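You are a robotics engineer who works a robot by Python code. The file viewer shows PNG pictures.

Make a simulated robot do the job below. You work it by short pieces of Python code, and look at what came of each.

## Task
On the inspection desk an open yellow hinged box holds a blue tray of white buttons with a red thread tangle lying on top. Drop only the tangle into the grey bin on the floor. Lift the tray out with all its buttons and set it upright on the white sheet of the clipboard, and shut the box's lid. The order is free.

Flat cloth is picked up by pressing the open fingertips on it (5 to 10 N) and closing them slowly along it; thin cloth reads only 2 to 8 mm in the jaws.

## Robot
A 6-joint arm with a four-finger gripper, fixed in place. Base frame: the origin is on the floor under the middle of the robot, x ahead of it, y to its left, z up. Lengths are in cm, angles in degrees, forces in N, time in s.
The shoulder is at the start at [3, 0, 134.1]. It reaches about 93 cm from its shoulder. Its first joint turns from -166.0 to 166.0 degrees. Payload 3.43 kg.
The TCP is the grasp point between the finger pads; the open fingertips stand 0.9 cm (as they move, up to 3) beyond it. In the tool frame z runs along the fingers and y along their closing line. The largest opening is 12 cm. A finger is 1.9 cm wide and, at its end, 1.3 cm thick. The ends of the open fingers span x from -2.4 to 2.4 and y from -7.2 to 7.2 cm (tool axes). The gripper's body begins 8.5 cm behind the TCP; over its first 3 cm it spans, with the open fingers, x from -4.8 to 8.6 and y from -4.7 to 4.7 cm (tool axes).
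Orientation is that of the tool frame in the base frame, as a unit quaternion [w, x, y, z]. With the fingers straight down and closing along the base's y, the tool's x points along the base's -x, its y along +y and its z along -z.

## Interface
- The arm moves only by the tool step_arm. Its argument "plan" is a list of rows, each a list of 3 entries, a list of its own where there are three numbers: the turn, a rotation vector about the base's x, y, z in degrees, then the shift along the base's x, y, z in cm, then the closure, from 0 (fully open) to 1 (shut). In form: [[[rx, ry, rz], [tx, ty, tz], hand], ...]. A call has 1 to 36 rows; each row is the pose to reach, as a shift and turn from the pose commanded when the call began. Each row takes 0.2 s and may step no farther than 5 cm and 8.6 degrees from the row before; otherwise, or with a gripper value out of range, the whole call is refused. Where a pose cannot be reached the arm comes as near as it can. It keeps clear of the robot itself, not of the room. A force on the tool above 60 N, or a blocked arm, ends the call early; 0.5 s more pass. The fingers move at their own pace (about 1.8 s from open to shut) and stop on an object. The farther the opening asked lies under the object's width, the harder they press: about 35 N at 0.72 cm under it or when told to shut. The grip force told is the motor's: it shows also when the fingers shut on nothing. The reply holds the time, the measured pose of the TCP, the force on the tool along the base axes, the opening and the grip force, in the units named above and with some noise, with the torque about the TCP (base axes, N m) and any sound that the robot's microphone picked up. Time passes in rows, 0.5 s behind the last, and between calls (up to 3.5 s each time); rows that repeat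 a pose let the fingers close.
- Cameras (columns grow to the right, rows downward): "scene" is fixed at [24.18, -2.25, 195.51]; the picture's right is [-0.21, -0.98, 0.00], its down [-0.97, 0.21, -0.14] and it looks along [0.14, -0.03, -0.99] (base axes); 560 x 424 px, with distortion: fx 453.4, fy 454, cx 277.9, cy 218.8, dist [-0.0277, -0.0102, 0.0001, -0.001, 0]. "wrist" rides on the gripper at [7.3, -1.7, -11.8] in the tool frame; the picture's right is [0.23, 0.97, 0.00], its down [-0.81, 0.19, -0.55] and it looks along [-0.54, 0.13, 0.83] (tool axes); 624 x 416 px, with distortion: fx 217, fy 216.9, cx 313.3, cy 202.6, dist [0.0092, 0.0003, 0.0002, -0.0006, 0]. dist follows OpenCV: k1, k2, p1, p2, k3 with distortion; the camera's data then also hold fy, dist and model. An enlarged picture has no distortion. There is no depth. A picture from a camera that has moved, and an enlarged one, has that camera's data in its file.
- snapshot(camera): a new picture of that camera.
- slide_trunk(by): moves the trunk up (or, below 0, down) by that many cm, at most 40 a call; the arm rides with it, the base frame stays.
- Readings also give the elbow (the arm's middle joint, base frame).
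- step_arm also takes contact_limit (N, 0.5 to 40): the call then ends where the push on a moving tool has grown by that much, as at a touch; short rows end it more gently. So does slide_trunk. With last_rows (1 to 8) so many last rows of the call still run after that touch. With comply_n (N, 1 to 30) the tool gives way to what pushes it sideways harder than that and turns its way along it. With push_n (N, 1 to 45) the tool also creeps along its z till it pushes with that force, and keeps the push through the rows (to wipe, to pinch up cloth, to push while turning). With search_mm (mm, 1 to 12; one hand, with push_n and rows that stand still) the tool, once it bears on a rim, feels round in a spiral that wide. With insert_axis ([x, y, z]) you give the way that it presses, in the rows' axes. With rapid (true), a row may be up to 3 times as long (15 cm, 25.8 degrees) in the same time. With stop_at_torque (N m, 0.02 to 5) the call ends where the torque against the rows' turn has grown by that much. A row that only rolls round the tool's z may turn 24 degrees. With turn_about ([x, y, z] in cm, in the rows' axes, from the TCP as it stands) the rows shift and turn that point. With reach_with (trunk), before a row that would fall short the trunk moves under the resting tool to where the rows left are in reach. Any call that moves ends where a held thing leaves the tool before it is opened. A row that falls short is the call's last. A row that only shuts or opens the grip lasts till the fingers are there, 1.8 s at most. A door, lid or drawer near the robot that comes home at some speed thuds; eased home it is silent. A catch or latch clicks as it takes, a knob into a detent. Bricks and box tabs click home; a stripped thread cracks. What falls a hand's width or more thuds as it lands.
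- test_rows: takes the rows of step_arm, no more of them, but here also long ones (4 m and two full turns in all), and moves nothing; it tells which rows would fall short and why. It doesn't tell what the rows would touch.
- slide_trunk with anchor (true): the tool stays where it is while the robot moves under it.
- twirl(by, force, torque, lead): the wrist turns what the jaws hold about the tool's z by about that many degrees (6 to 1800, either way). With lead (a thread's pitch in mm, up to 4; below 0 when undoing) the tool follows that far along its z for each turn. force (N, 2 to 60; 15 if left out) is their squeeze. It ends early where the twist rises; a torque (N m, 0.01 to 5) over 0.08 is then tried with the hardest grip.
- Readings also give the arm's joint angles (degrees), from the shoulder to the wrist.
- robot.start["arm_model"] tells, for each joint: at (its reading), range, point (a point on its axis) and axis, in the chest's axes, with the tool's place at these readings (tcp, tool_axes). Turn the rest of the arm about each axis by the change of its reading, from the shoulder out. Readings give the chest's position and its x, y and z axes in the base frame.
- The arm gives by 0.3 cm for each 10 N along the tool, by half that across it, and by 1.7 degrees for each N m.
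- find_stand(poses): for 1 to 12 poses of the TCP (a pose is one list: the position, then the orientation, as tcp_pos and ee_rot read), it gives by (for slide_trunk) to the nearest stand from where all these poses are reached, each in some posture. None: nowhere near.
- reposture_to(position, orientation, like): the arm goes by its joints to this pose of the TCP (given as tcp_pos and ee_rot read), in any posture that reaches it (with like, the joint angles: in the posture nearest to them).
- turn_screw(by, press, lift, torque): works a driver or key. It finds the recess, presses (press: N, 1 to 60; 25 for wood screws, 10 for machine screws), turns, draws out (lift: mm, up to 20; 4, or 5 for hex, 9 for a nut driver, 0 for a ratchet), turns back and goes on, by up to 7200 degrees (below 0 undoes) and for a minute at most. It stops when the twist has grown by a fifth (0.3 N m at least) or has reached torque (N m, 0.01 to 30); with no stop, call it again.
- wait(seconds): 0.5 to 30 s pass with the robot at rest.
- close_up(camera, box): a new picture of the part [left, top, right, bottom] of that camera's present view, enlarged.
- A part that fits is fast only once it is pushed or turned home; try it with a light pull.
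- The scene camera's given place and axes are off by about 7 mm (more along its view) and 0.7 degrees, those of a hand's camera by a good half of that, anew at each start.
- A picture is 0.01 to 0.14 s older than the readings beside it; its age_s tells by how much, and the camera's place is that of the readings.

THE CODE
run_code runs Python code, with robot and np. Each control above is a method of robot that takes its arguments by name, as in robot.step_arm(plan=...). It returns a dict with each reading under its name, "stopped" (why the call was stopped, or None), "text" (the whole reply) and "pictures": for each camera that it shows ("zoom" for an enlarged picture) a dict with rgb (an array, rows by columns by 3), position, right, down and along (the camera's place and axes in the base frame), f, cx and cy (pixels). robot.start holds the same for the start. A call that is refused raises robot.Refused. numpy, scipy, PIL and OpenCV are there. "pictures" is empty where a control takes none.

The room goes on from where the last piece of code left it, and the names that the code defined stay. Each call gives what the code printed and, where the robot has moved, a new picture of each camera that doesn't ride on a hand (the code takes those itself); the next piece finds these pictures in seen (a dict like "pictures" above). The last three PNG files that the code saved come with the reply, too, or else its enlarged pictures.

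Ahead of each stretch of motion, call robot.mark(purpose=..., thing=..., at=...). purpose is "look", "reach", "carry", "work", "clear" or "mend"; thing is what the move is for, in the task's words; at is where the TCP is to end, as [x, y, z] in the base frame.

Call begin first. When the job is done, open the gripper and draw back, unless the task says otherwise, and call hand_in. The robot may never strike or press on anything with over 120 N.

Request:
begin()

```text
The code runs in /workdir/runs/start0.
clock: 0.0
tcp_pos: [52.42, -19.15, 119.54]
ee_rot: [0.0, 0.0, 1.0, 0.0]
wrist_force: [-0.2, 0.1, 0.1]
torque: [0.0, 0.0, -0.02]
finger_gap: 11.95
finger_force: 0.0
joint angles: [21.2, 36.8, 0.0, 88.5, 0.0, 54.7, -21.2]
elbow: [25.34, -8.52, 160.47]
trunk travel left (down, up): [-25.2, 18.8]
chest position: [-0.02, 0.09, 134.16]
chest axes: [[1.0, 0.0004, 0.0], [-0.0004, 1.0, 0.0], [0.0, 0.0, 1.0]]
at 0 s; pictures: scene
```

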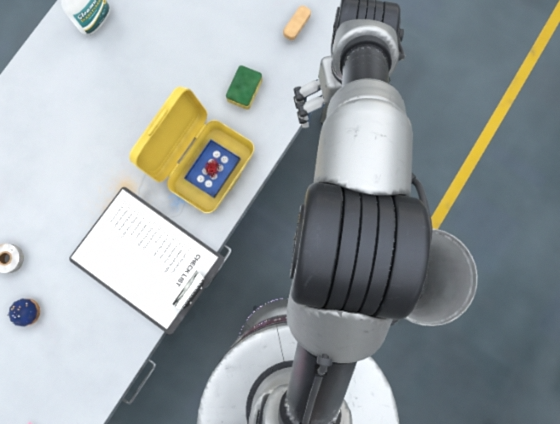

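```python
from PIL import Image
import json
print(robot.start.keys())
print(robot.start['arm_model'])
def save(p,name,scale=1):
    im=Image.fromarray(np.asarray(p['rgb']).astype(np.uint8))
    if scale!=1: im=im.resize((int(im.width*scale),int(im.height*scale)),Image.LANCZOS)
    im.save(name)
sc0=robot.snapshot(camera='scene')['pictures']['scene']
print({k:v for k,v in sc0.items() if k!='rgb'})
z1=robot.close_up(camera='scene',box=[120,75,270,225])['pictures']['zoom']
print({k:v for k,v in z1.items() if k!='rgb'},z1['rgb'].shape)
w0=robot.snapshot(camera='wrist')['pictures']['wrist']
print({k:v for k,v in w0.items() if k!='rgb'})
save(sc0,'a.png',2);save(z1,'b.png');save(w0,'c.png',2)
```

```text
dict_keys(['stopped', 'text', 'clock', 'tcp_pos', 'ee_rot', 'wrist_force', 'torque', 'finger_gap', 'finger_force', 'joint angles', 'elbow', 'trunk travel left (down, up)', 'chest position', 'chest axes', 'pictures', 'arm_model'])
{'at': [21.15, 36.76, 0.0, 88.54, 0.0, 54.7, -21.17], 'range': [[-164.0, 164.0], [-84.0, 118.0], [0.0, 0.0], [2.0, 147.0], [-164.0, 164.0], [-115.0, 115.0], [-172.0, 172.0]], 'point': [[3.0, 0.0, -16.38], [3.0, 0.0, 0.0], [8.92, -2.29, 8.5], [25.5, -8.71, 26.11], [35.45, -12.55, 23.1], [52.34, -19.09, 10.27], [52.34, -19.09, 3.27]], 'axis': [[0.0, 0.0, -1.0], [0.3608, 0.9326, 0.0], [0.0, 0.0, 0.0], [0.3608, 0.9326, 0.0], [0.7612, -0.2945, -0.5778], [0.3608, 0.9326, 0.0], [0.0, -0.0001, -1.0]], 'slides': [False, False, False, False, False, False, False], 'tcp': [52.34, -19.09, -14.53], 'tool_axes': [[-1.0, -0.0004, 0.0], [-0.0004, 1.0, -0.0001], [0.0, -0.0001, -1.0]]}
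{'position': array([ 24.18,  -2.25, 195.51]), 'right': array([-0.2079, -0.9781,  0.    ]), 'down': array([-0.9686,  0.2059, -0.1392]), 'along': array([ 0.1361, -0.0289, -0.9903]), 'f': 453.4, 'cx': 277.9, 'cy': 218.8, 'fy': 454.0, 'dist': array([-0.0277, -0.0102,  0.0001, -0.001 ,  0.    ]), 'model': 'radial', 'age_s': 0.029}
{'position': array([ 24.18,  -2.25, 195.51]), 'right': array([-0.2079, -0.9781,  0.    ]), 'down': array([-0.9686,  0.2059, -0.1392]), 'along': array([ 0.1361, -0.0289, -0.9903]), 'f': 1263.1, 'cx': 512.0, 'cy': 402.6, 'age_s': 0.029} (420, 560, 3)
{'position': array([ 45.04, -20.76, 131.35]), 'right': array([-2.305e-01,  9.731e-01, -7.000e-04]), 'down': array([0.8109, 0.1924, 0.5527]), 'along': array([ 0.5379,  0.1269, -0.8334]), 'f': 217.0, 'cx': 313.3, 'cy': 202.6, 'fy': 216.9, 'dist': array([ 0.0092,  0.0003,  0.0002, -0.0006,  0.    ]), 'model': 'radial', 'age_s': 0.045}
at 0 s; pictures: a.png, b.png, c.png
```

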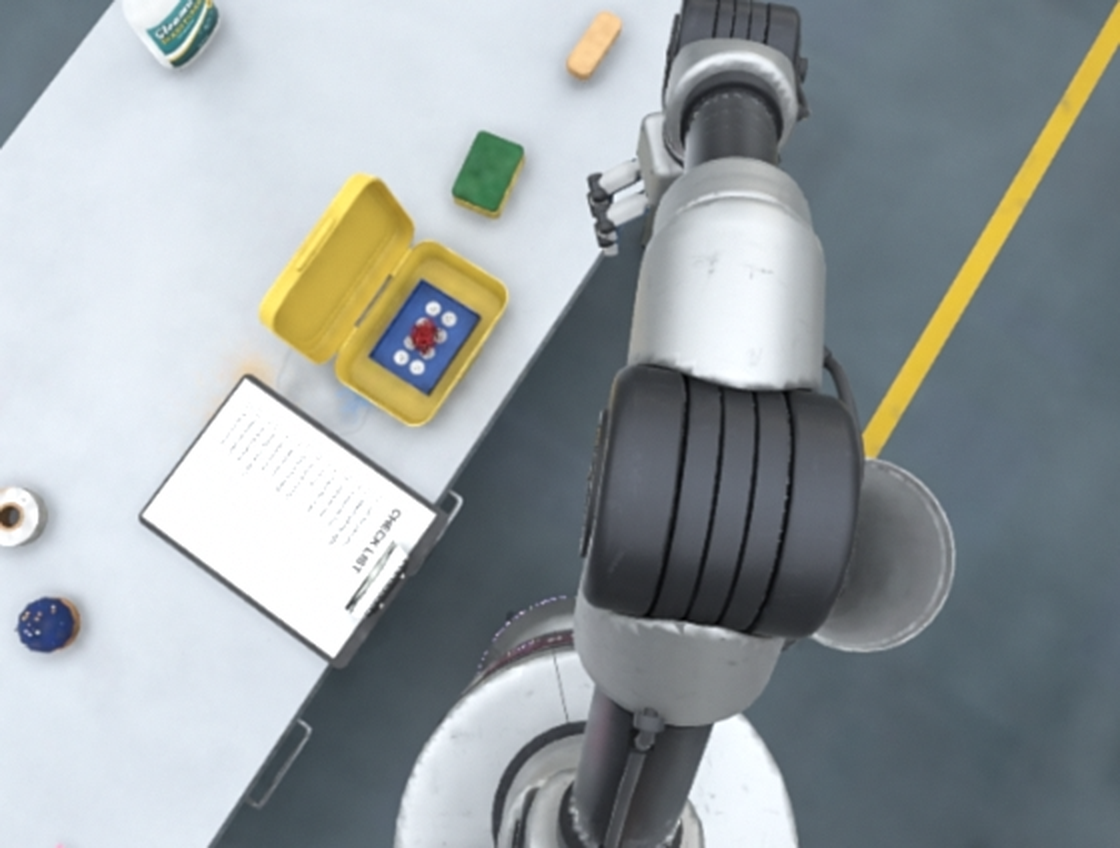

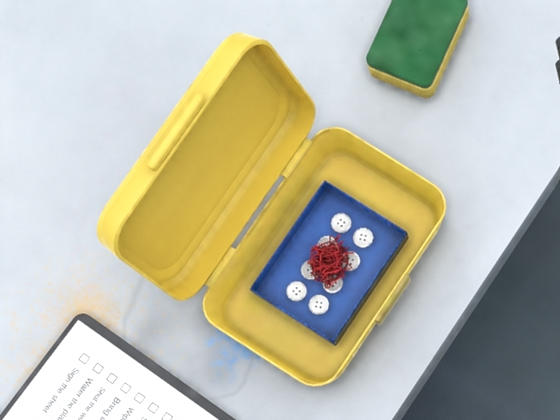

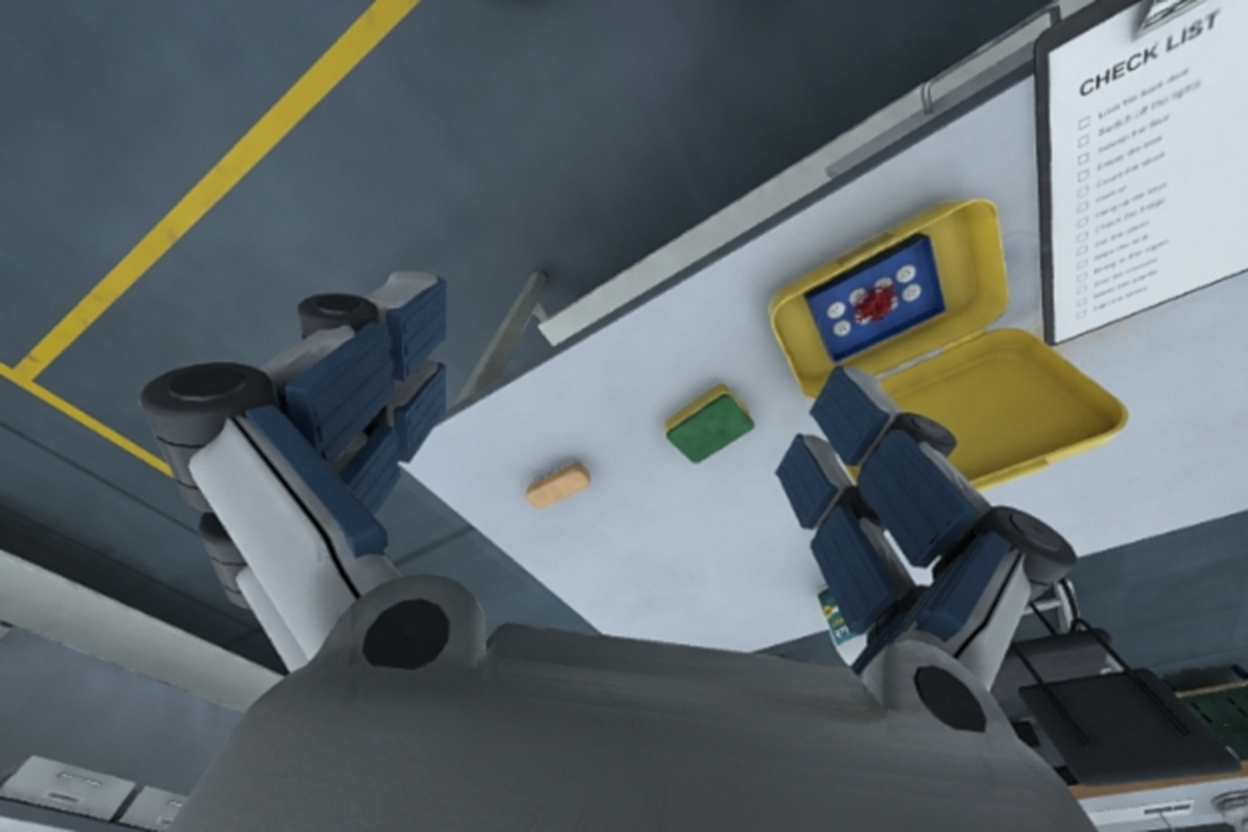

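```python
import cv2
from scipy.spatial.transform import Rotation as R, Slerp
def ray(p,u,v):
    fy=p.get('fy',p['f'])
    if 'dist' in p and p['dist'] is not None:
        K=np.array([[p['f'],0,p['cx']],[0,fy,p['cy']],[0,0,1]])
        x,y=cv2.undistortPoints(np.array([[[u,v]]],float),K,np.array(p['dist'],float))[0,0]
    else:
        x,y=(u-p['cx'])/p['f'],(v-p['cy'])/fy
    d=np.array(p['right'])*x+np.array(p['down'])*y+np.array(p['along'])
    return np.array(p['position'],float),d/np.linalg.norm(d)
def onz(p,u,v,z):
    o,d=ray(p,u,v); return o+d*(z-o[2])/d[2]
def tri(*obs):
    A=np.zeros((3,3));b=np.zeros(3);rs=[]
    for p,u,v in obs:
        o,d=ray(p,u,v);M=np.eye(3)-np.outer(d,d);A+=M;b+=M@o;rs.append((o,M))
    X=np.linalg.solve(A,b)
    return X.round(2),[round(float(np.linalg.norm(M@(X-o))),2) for o,M in rs]
def proj(p,X):
    d=np.array(X,float)-p['position'];z=d@p['along'];x=d@p['right']/z;y=d@p['down']/z
    if 'dist' in p:
        k1,k2,p1,p2,k3=p['dist'];r2=x*x+y*y;s=1+k1*r2+k2*r2*r2
        x,y=x*s+2*p1*x*y+p2*(r2+2*x*x),y*s+p1*(r2+2*y*y)+2*p2*x*y
    return np.array([p['cx']+p['f']*x,p['cy']+p.get('fy',p['f'])*y])
zs=robot.close_up(camera='scene',box=[160,118,265,218])['pictures']['zoom']
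zw=robot.close_up(camera='wrist',box=[375,90,525,210])['pictures']['zoom']
zt=robot.close_up(camera='scene',box=[180,135,250,200])['pictures']['zoom']
print(zs['rgb'].shape,zw['rgb'].shape,zt['f'])
save(zs,'a.png',2);save(zw,'b.png',2);save(zt,'c.png',2)
```

```text
(420, 560, 3) (414, 624, 3) 2925.7
at 0 s; pictures: a.png, b.png, c.png
```

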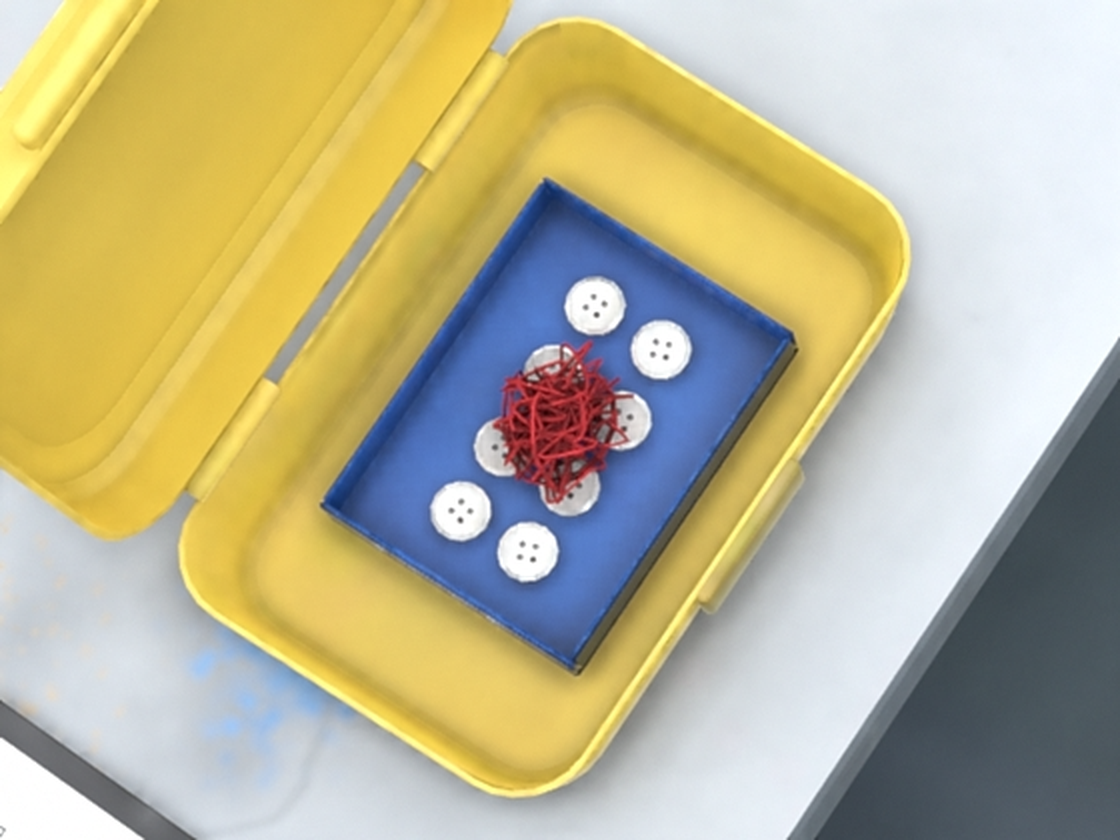

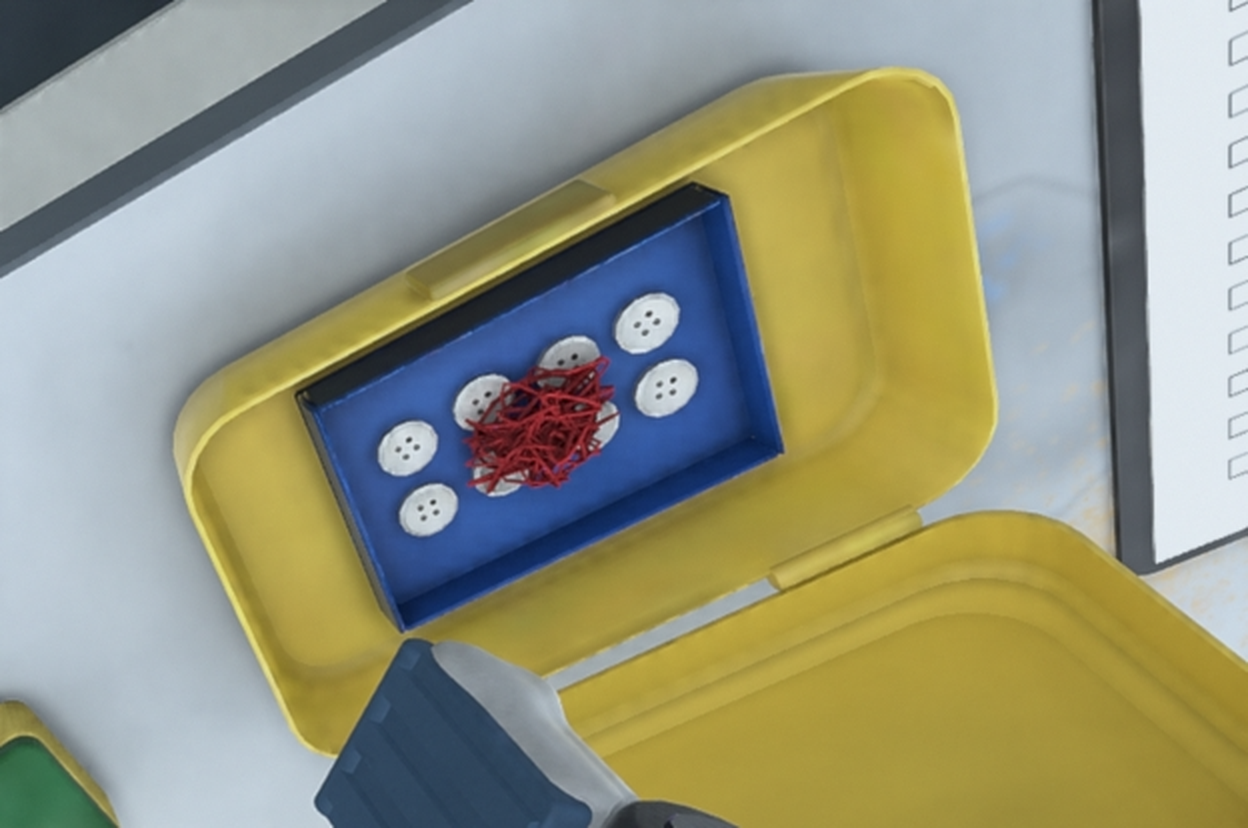

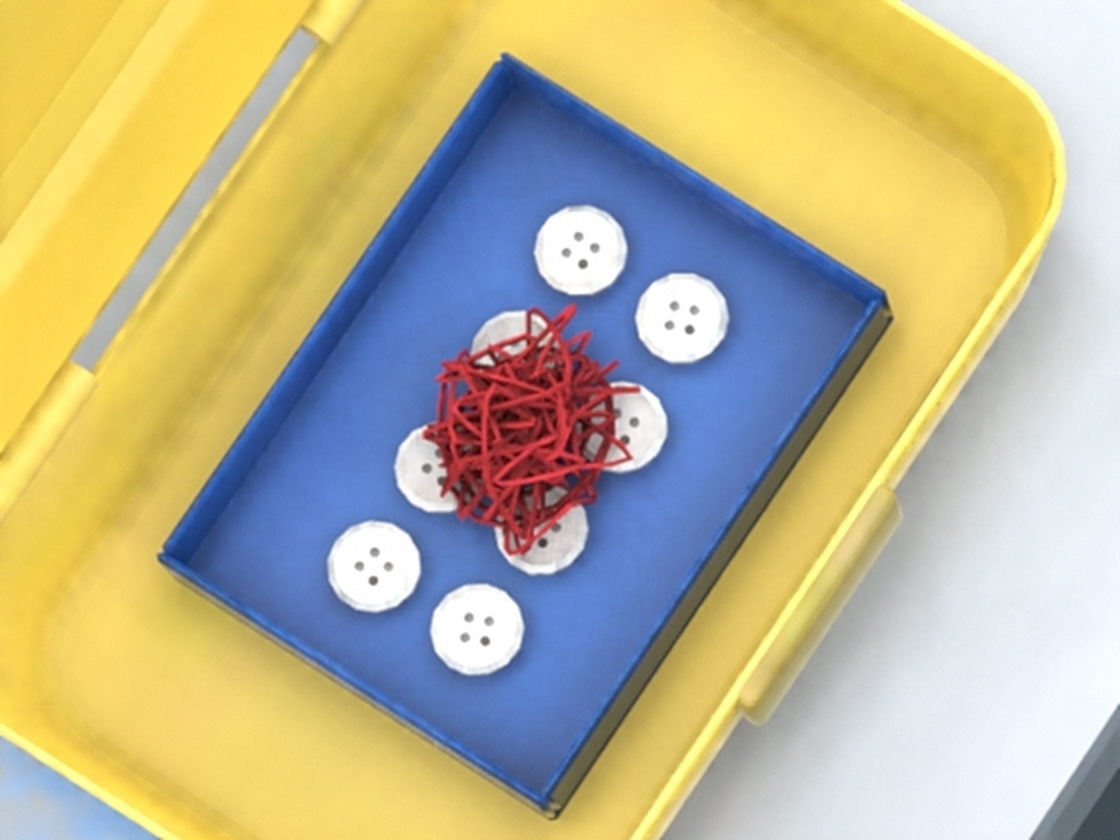

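```python
def h(p,U,V,s=2): return (p,(U+.5)/s-.5,(V+.5)/s-.5)
pairs={'A':((546,180),(402,630)),'B':((793,338),(311,404)),'C':((575,666),(725,195)),'D':((322,504),(783,453)),
'b1':((595,305),(428,510)),'b2':((661,349),(407,448)),'b7':((461,511),(666,387)),'b8':((528,551),(647,323)),
'tangle':((558,423),(540,427)),'hinge_in':((270,383),(775,580)),'hinge_out':((195,497),(918,517)),'latch1':((795,460),(432,298)),'latch2':((700,603),(614,203))}
for k,(a,b) in pairs.items(): print(k,*tri(h(zs,*a),h(zw,*b)))
zl=robot.close_up(camera='scene',box=[120,80,230,190])['pictures']['zoom']
zwl=robot.close_up(camera='wrist',box=[420,140,580,260])['pictures']['zoom']
zb=robot.close_up(camera='scene',box=[370,215,500,340])['pictures']['zoom']
save(zl,'a.png',2);save(zwl,'b.png',2);save(zb,'c.png',2)
```

```text
A [61.5   6.57 88.98] [0.15, 0.15]
B [55.45  0.52 88.7 ] [0.14, 0.14]
C [47.35  8.54 88.94] [0.27, 0.27]
D [53.47 14.71 88.87] [0.21, 0.21]
b1 [57.88  5.99 87.91] [0.17, 0.17]
b2 [56.19  4.37 87.9 ] [0.18, 0.18]
b7 [52.71 10.99 87.75] [0.19, 0.19]
b8 [51.14  9.31 87.79] [0.2, 0.2]
tangle [54.57  7.69 88.24] [0.2, 0.2]
hinge_in [56.6  15.16 91.03] [0.18, 0.18]
hinge_out [53.81 17.81 91.14] [0.22, 0.22]
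latch1 [51.37  1.13 91.02] [0.23, 0.23]
latch2 [48.04  4.59 90.76] [0.31, 0.31]
at 0 s; pictures: a.png, b.png, c.png
```

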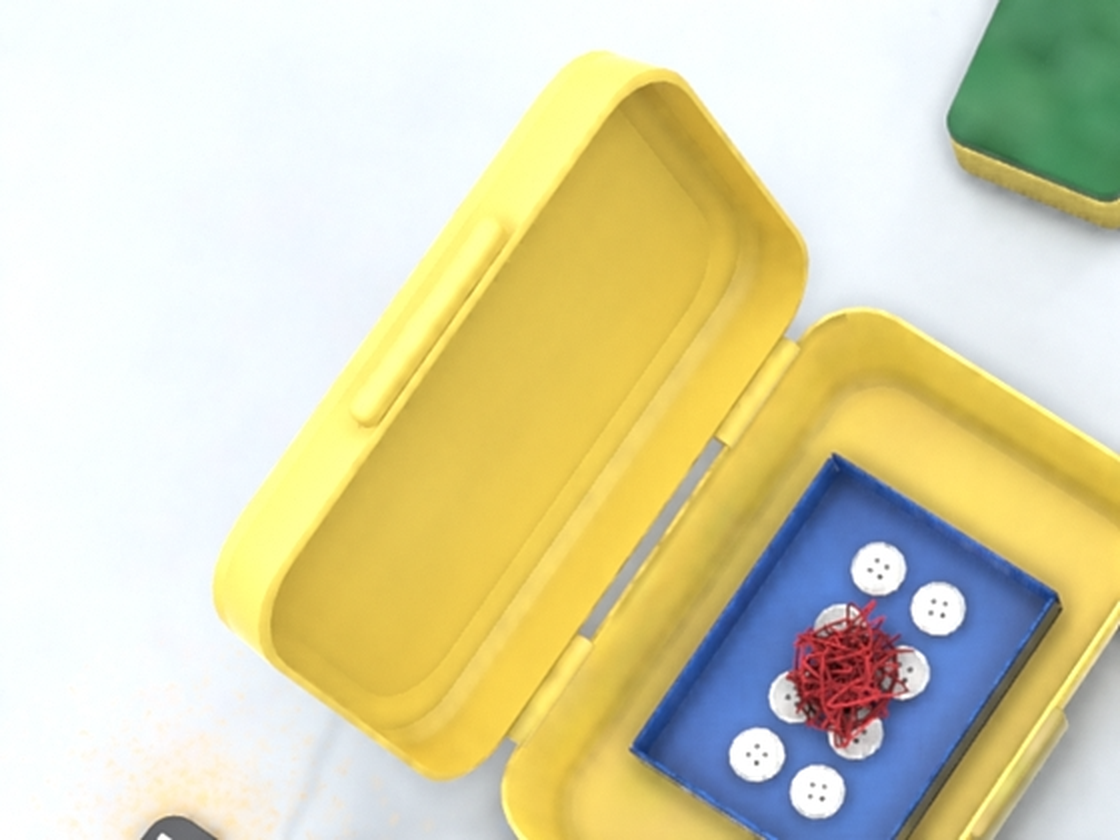

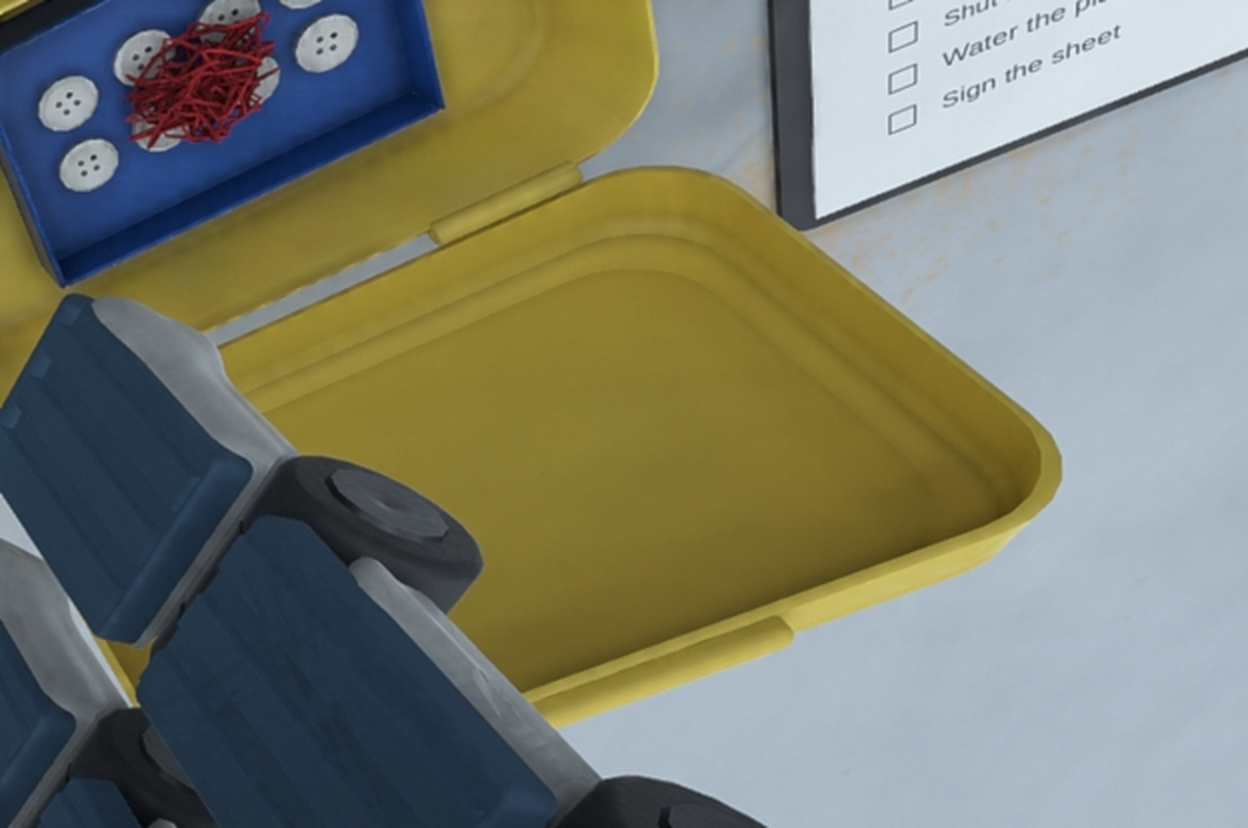

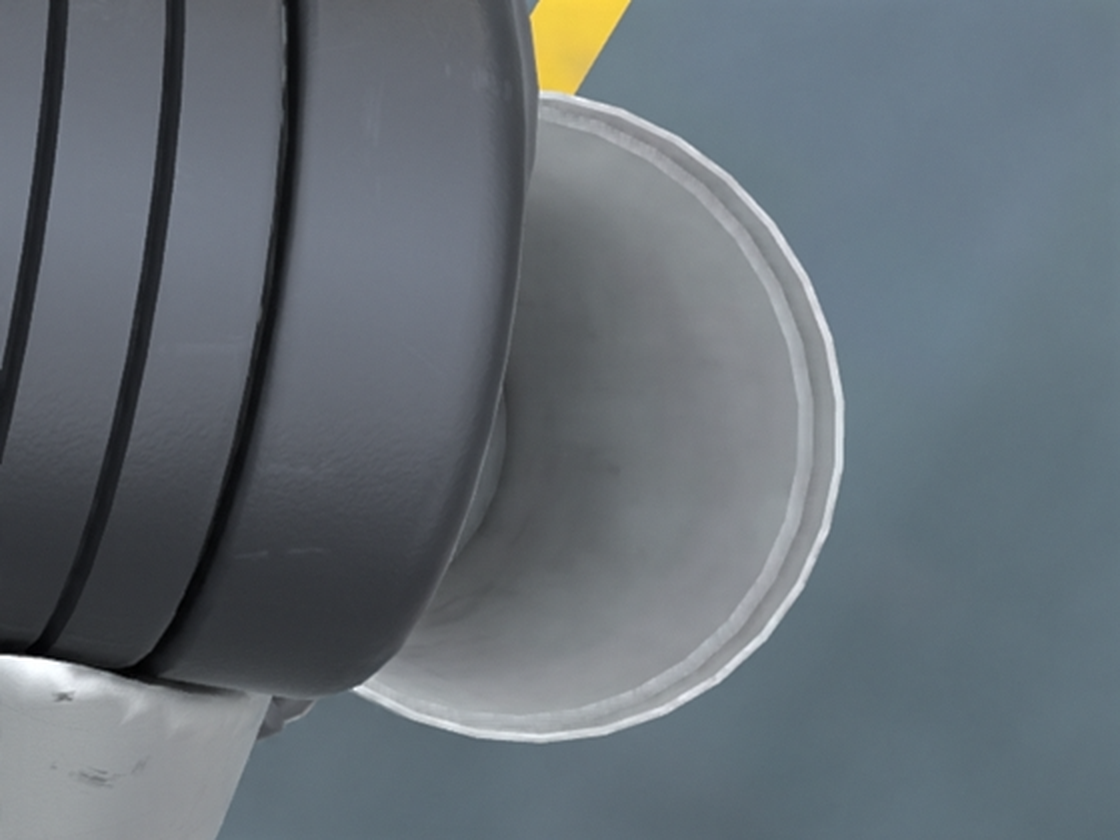

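```python
fL0=robot.close_up(camera='wrist',box=[130,125,250,240])['pictures']['zoom']
fR0=robot.close_up(camera='wrist',box=[375,170,495,285])['pictures']['zoom']
save(fL0,'a.png',2);save(fR0,'b.png',2)
zc=robot.close_up(camera='scene',box=[55,180,240,340])['pictures']['zoom'];save(zc,'c.png',2)
print(tri(h(zl,362,418),h(zwl,790,630)))
```

```text
(array([ 59.85,  17.77, 104.39]), [0.15, 0.15])
at 0 s; pictures: a.png, b.png, c.png
```

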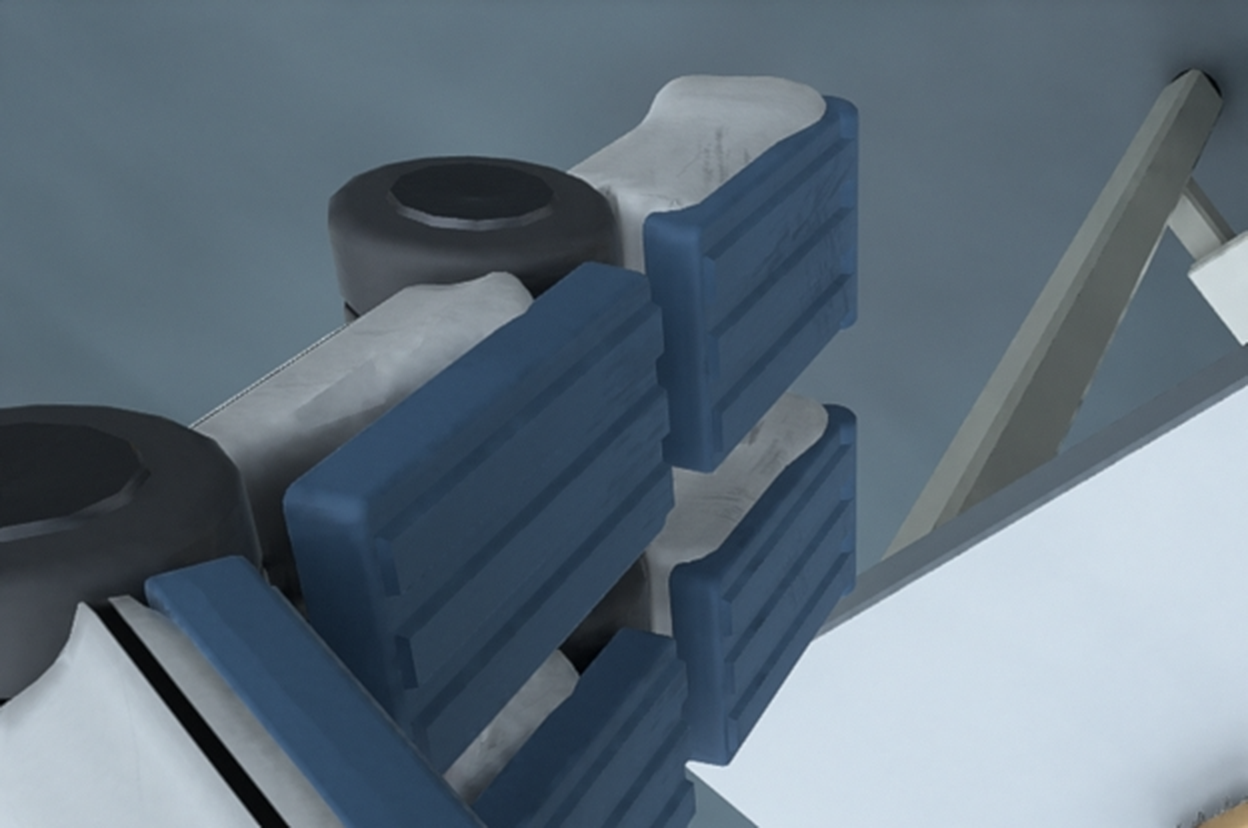

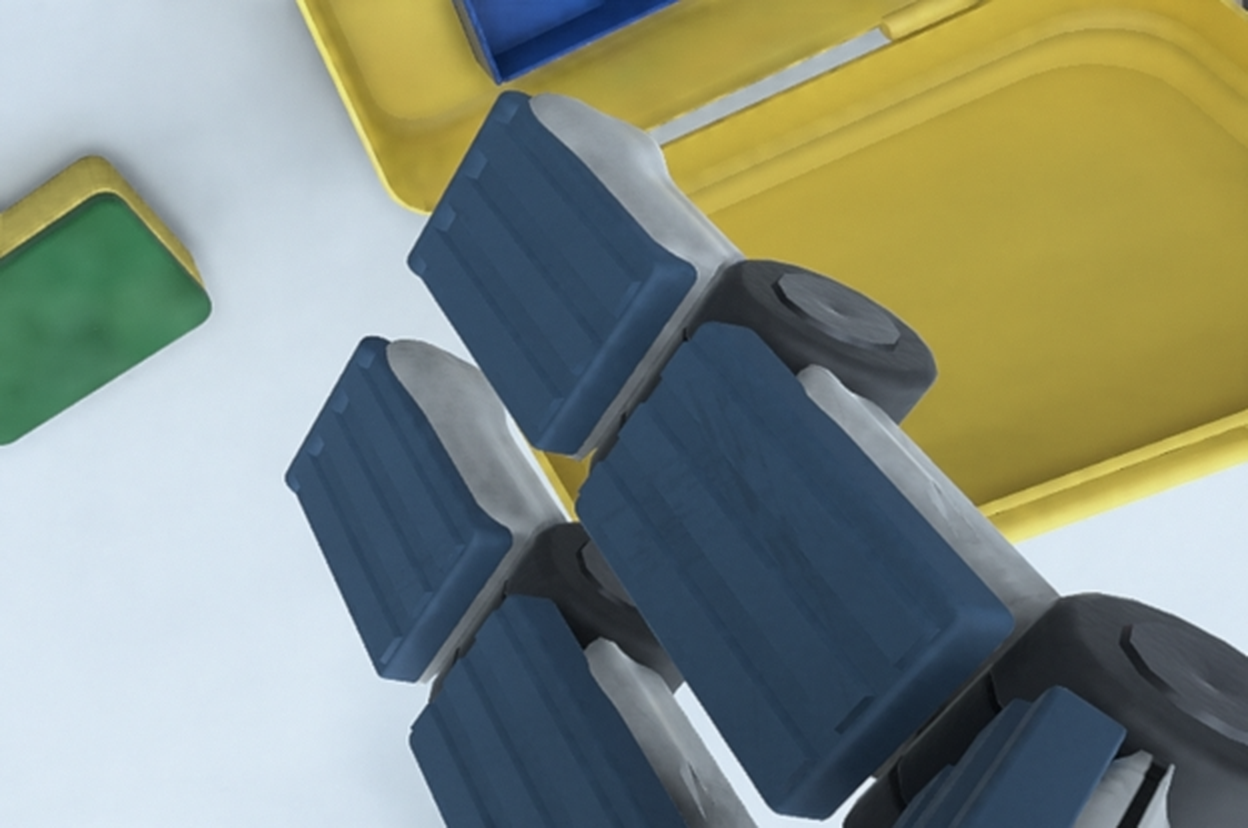

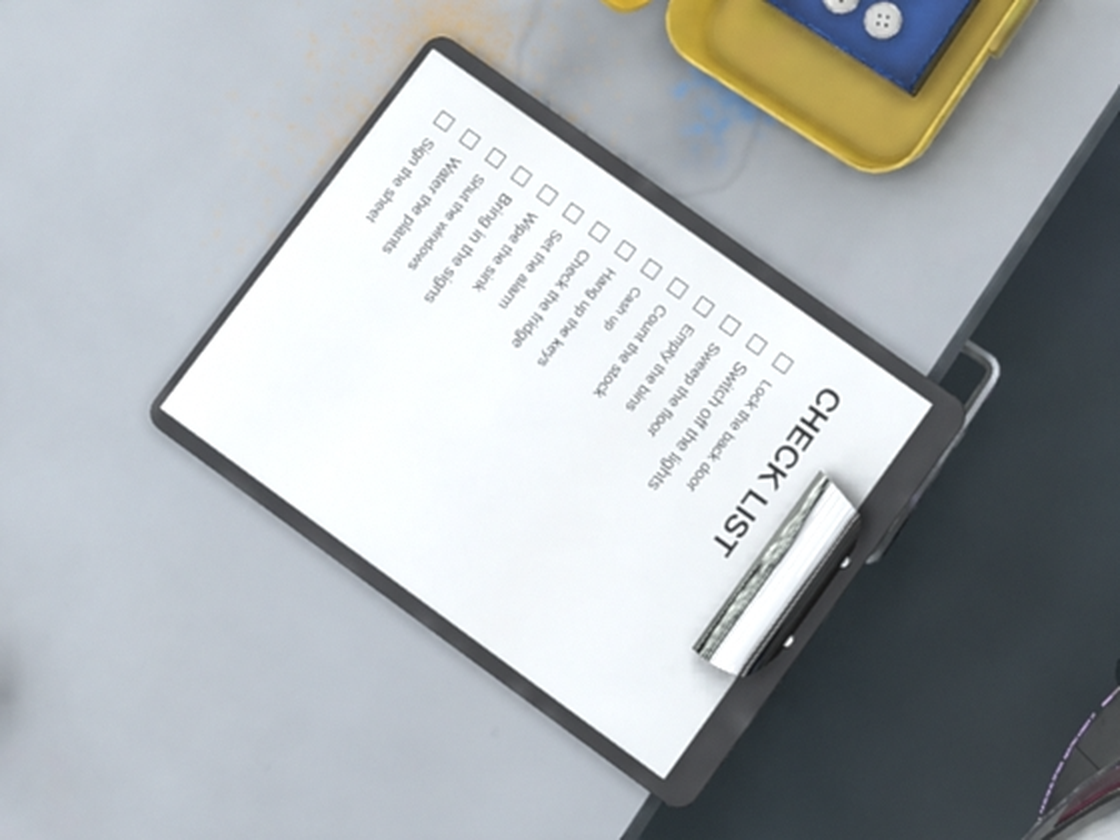

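```python
from scipy.optimize import least_squares
def rotq(q): return R.from_quat([q[1],q[2],q[3],q[0]])
def qof(r): x,y,z,w=r.as_quat(); return [float(w),float(x),float(y),float(z)]
R0=rotq([0,0,1,0])
cmd={'p':np.array(robot.start['tcp_pos'],float),'r':R0,'c':0.0}
CAMP=np.array([7.3,-1.7,-11.8])
Rct=R0.inv().as_matrix()@np.array([w0['right'],w0['down'],w0['along']]).T
print(Rct.T, R0.inv().apply(w0['position']-cmd['p']))
def toolcam(p):
    q=dict(p);q['position']=CAMP;q['right'],q['down'],q['along']=Rct.T;return q
def tips(pL,L,pR,Rr,gap):
    out=[]
    for a,b in zip(L,Rr):
        o,d=ray(*h(toolcam(pL),*a));o2,d2=ray(*h(toolcam(pR),*b))
        t,res,_,_=np.linalg.lstsq(np.array([-d,d2]).T,np.array([0,gap,0]),rcond=None)
        print((o+t[0]*d).round(2),(o+t[1]*d2).round(2));out.append(o+(t[0]*d+t[1]*d2)/2)
    return np.array(out)
T0=tips(fL0,[(858,106),(858,321),(856,414),(856,588)],fR0,[(503,92),(407,263),(363,338),(286,478)],11.95)
print(T0.mean(0))
def yaw(a): return R.from_euler('z',a,degrees=True)*R0
def path(pts,r=None,c=None,v=18.,w=30.,n=None,crange=(0,1),rrange=(0,1),blend=4.):
    """smooth rows through pts (corners rounded), absolute poses"""
    P=[cmd['p']]+[np.array(p,float) for p in pts]
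    D=[P[0]]
    for i in range(1,len(P)-1):
        a,b,cc=P[i-1],P[i],P[i+1];la=np.linalg.norm(b-a);lb=np.linalg.norm(cc-b)
        p0=b+(a-b)/la*min(blend,la/2);p2=b+(cc-b)/lb*min(blend,lb/2)
        for t in np.linspace(0,1,12): D.append((1-t)**2*p0+2*t*(1-t)*b+t*t*p2)
    D.append(P[-1]);D=np.array(D);s=np.r_[0,np.cumsum(np.linalg.norm(np.diff(D,axis=0),axis=1)+1e-9)]
    r=cmd['r'] if r is None else r;c=cmd['c'] if c is None else c
    rv=(r*cmd['r'].inv()).as_rotvec();ang=np.degrees(np.linalg.norm(rv))
    if n is None: n=int(max(3,np.ceil(max(s[-1]/v,ang/w/(rrange[1]-rrange[0]))*1.34/0.2)))
    n=min(n,36)
    tt=(np.arange(n)+.5)/n;vel=np.minimum(1,np.minimum(tt,1-tt)/.25);f=np.cumsum(vel)/vel.sum()
    out=[]
    for k in f:
        p=np.array([np.interp(k*s[-1],s,D[:,j]) for j in range(3)])
        kr=np.clip((k-rrange[0])/(rrange[1]-rrange[0]),0,1);kc=np.clip((k-crange[0])/(crange[1]-crange[0]),0,1)
        out.append((p,R.from_rotvec(rv*kr)*cmd['r'],cmd['c']+(c-cmd['c'])*kc))
    return out
def rows(poses):
    return [[[float(x) for x in (r*cmd['r'].inv()).as_rotvec(degrees=True)],[float(x) for x in p-cmd['p']],float(np.clip(c,0,1))] for p,r,c in poses]
def go(poses,**kw):
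    global last
    last=robot.step_arm(plan=rows(poses),**kw)
    if last['stopped']:
        cmd.update(p=np.array(last['tcp_pos'],float),r=rotq(last['ee_rot']),c=poses[-1][2])
    else: cmd.update(p=np.array(poses[-1][0],float),r=poses[-1][1],c=poses[-1][2])
    print(last['text']);return last
ps=path([[54.4,7.5,104]],yaw(45),0.5)
print(len(ps),robot.test_rows(plan=rows(ps))['text'])
for z in (30,40,50): print(z,onz(*h(zb,530,417),z),np.linalg.norm(onz(*h(zb,530,90),z)-onz(*h(zb,530,742),z)))
print([onz(*h(zc,*a),87.5).round(1) for a in [(434,49),(932,405),(664,778),(160,409)]])
```

```text
[[ 2.305e-01  9.731e-01  7.000e-04]
 [-8.109e-01  1.924e-01 -5.527e-01]
 [-5.379e-01  1.269e-01  8.334e-01]] [  7.38  -1.61 -11.81]
[ 2.44 -5.75  0.29] [2.47 6.2  0.3 ]
[ 0.57 -5.74  0.29] [0.61 6.21 0.31]
[-0.34 -5.75  0.29] [-0.31  6.2   0.31]
[-2.22 -5.73  0.26] [-2.17  6.22  0.3 ]
[0.13297773 0.23336515 0.2936019 ]
12 every row is in reach
30 [ 14.33866001 -57.11126747  30.        ] 35.20882769063104
40 [ 14.93326698 -53.79658754  40.        ] 33.081534615250035
50 [ 15.52787396 -50.48190762  50.        ] 30.954241539869024
[array([54. , 30. , 87.5]), array([32.9, 10.5, 87.5]), array([19.1, 25.3, 87.5]), array([40.1, 44.9, 87.5])]
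at 0 s; pictures: scene
```

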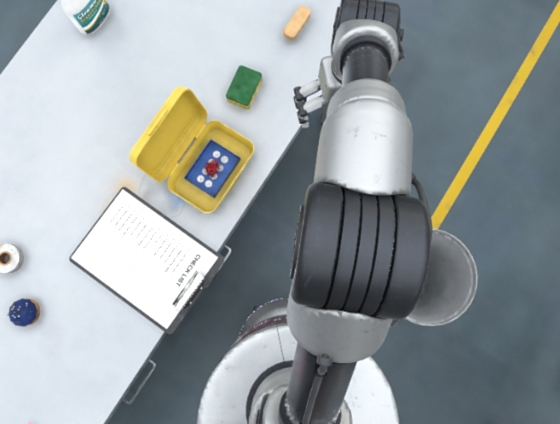

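```python
robot.mark(purpose='reach',thing='red thread tangle',at=[54.4,7.5,103])
go(path([[54.2,5.5,110],[54.4,7.5,103]],yaw(45),0.5,rrange=(0,.9),crange=(0,.8),blend=7))
def cu(cam,box): return robot.close_up(camera=cam,box=[int(b) for b in box])['pictures']['zoom']
def snap(cam): return robot.snapshot(camera=cam)['pictures'][cam]
w1=snap('wrist');save(w1,'a.png',2)
```

```text
clock: 3.0
tcp_pos: [54.15, 7.66, 103.11]
ee_rot: [-0.001, -0.383, 0.924, 0.001]
wrist_force: [0.8, 0.0, 0.5]
torque: [0.02, -0.02, -0.03]
finger_gap: 5.95
finger_force: 0.1
joint angles: [-8.4, 52.6, 0.0, 92.9, 0.3, 34.7, -36.9]
elbow: [32.98, 4.63, 152.8]
joints allow a turn about the tool's z of: [210.0, -130.0]
trunk travel left (down, up): [-25.2, 18.8]
chest position: [-0.02, 0.09, 134.16]
chest axes: [[1.0, 0.0, 0.0], [0.0, 1.0, 0.0], [0.0, 0.0, 1.0]]
at 3 s; pictures: scene, a.png
```

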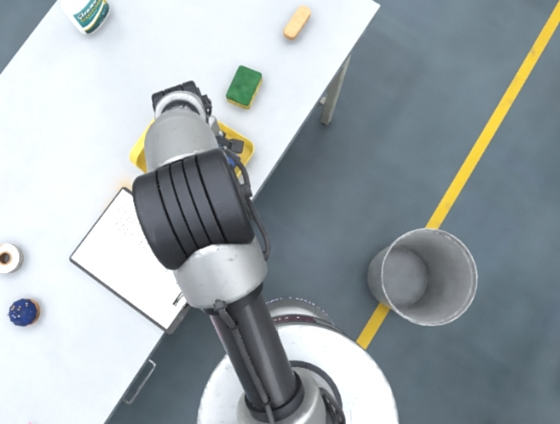

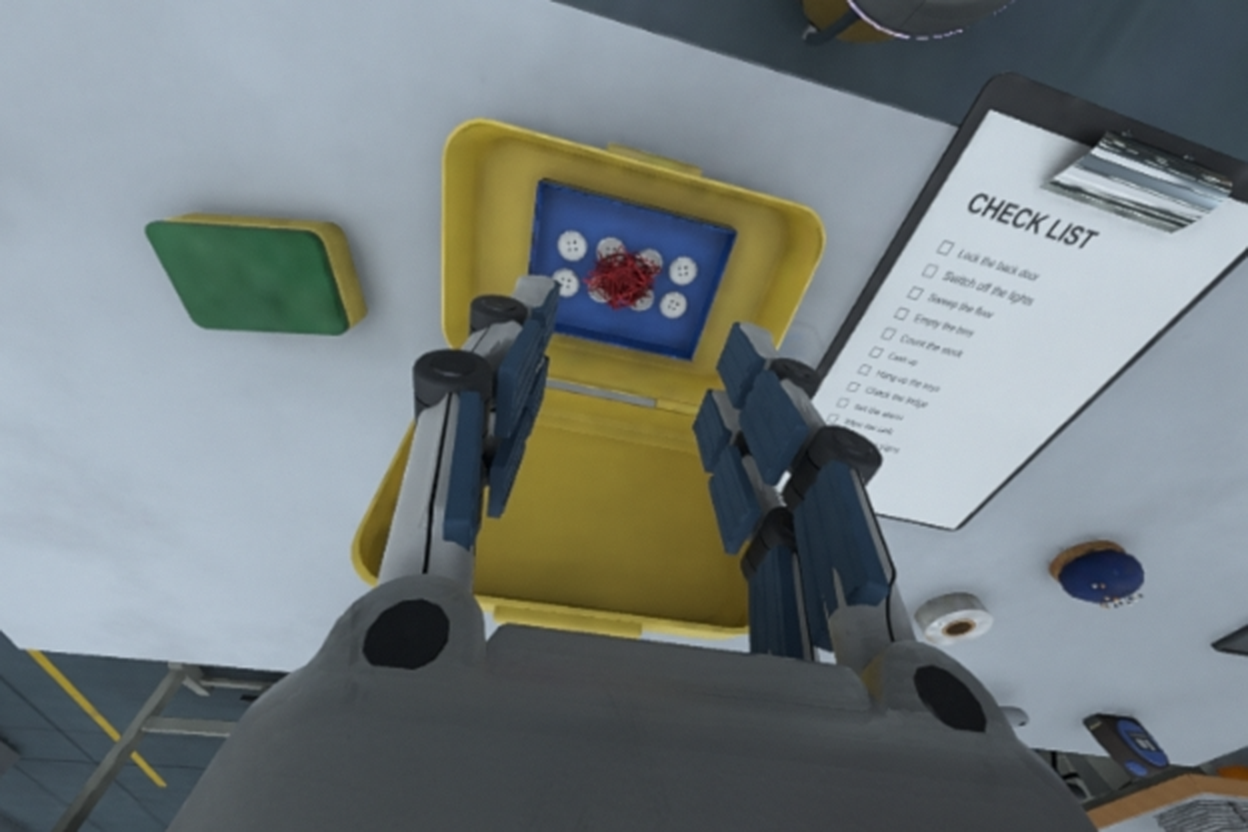

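```python
ss=[robot.snapshot(camera='wrist') for i in range(6)]
print(ss[0].keys())
for s in ss: print(s['pictures']['wrist']['position'],s['pictures']['wrist']['along'],s.get('tcp_pos'))
z2=cu('wrist',[250,80,385,190]);f1=cu('wrist',[235,130,415,250]);zb=cu('scene',[355,220,490,335])
save(z2,'a.png',2);save(f1,'b.png',2);save(zb,'c.png',2)
```

```text
dict_keys(['stopped', 'text', 'taken', 'pictures'])
[ 50.22   1.12 114.87] [ 0.2854  0.4721 -0.8341] None
[ 50.22   1.12 114.87] [ 0.2854  0.4721 -0.8341] None
[ 50.22   1.12 114.87] [ 0.2854  0.4721 -0.8341] None
[ 50.22   1.12 114.87] [ 0.2854  0.4721 -0.8341] None
[ 50.22   1.12 114.87] [ 0.2854  0.4721 -0.8341] None
[ 50.22   1.12 114.87] [ 0.2854  0.4721 -0.8341] None
at 3 s; pictures: a.png, b.png, c.png
```

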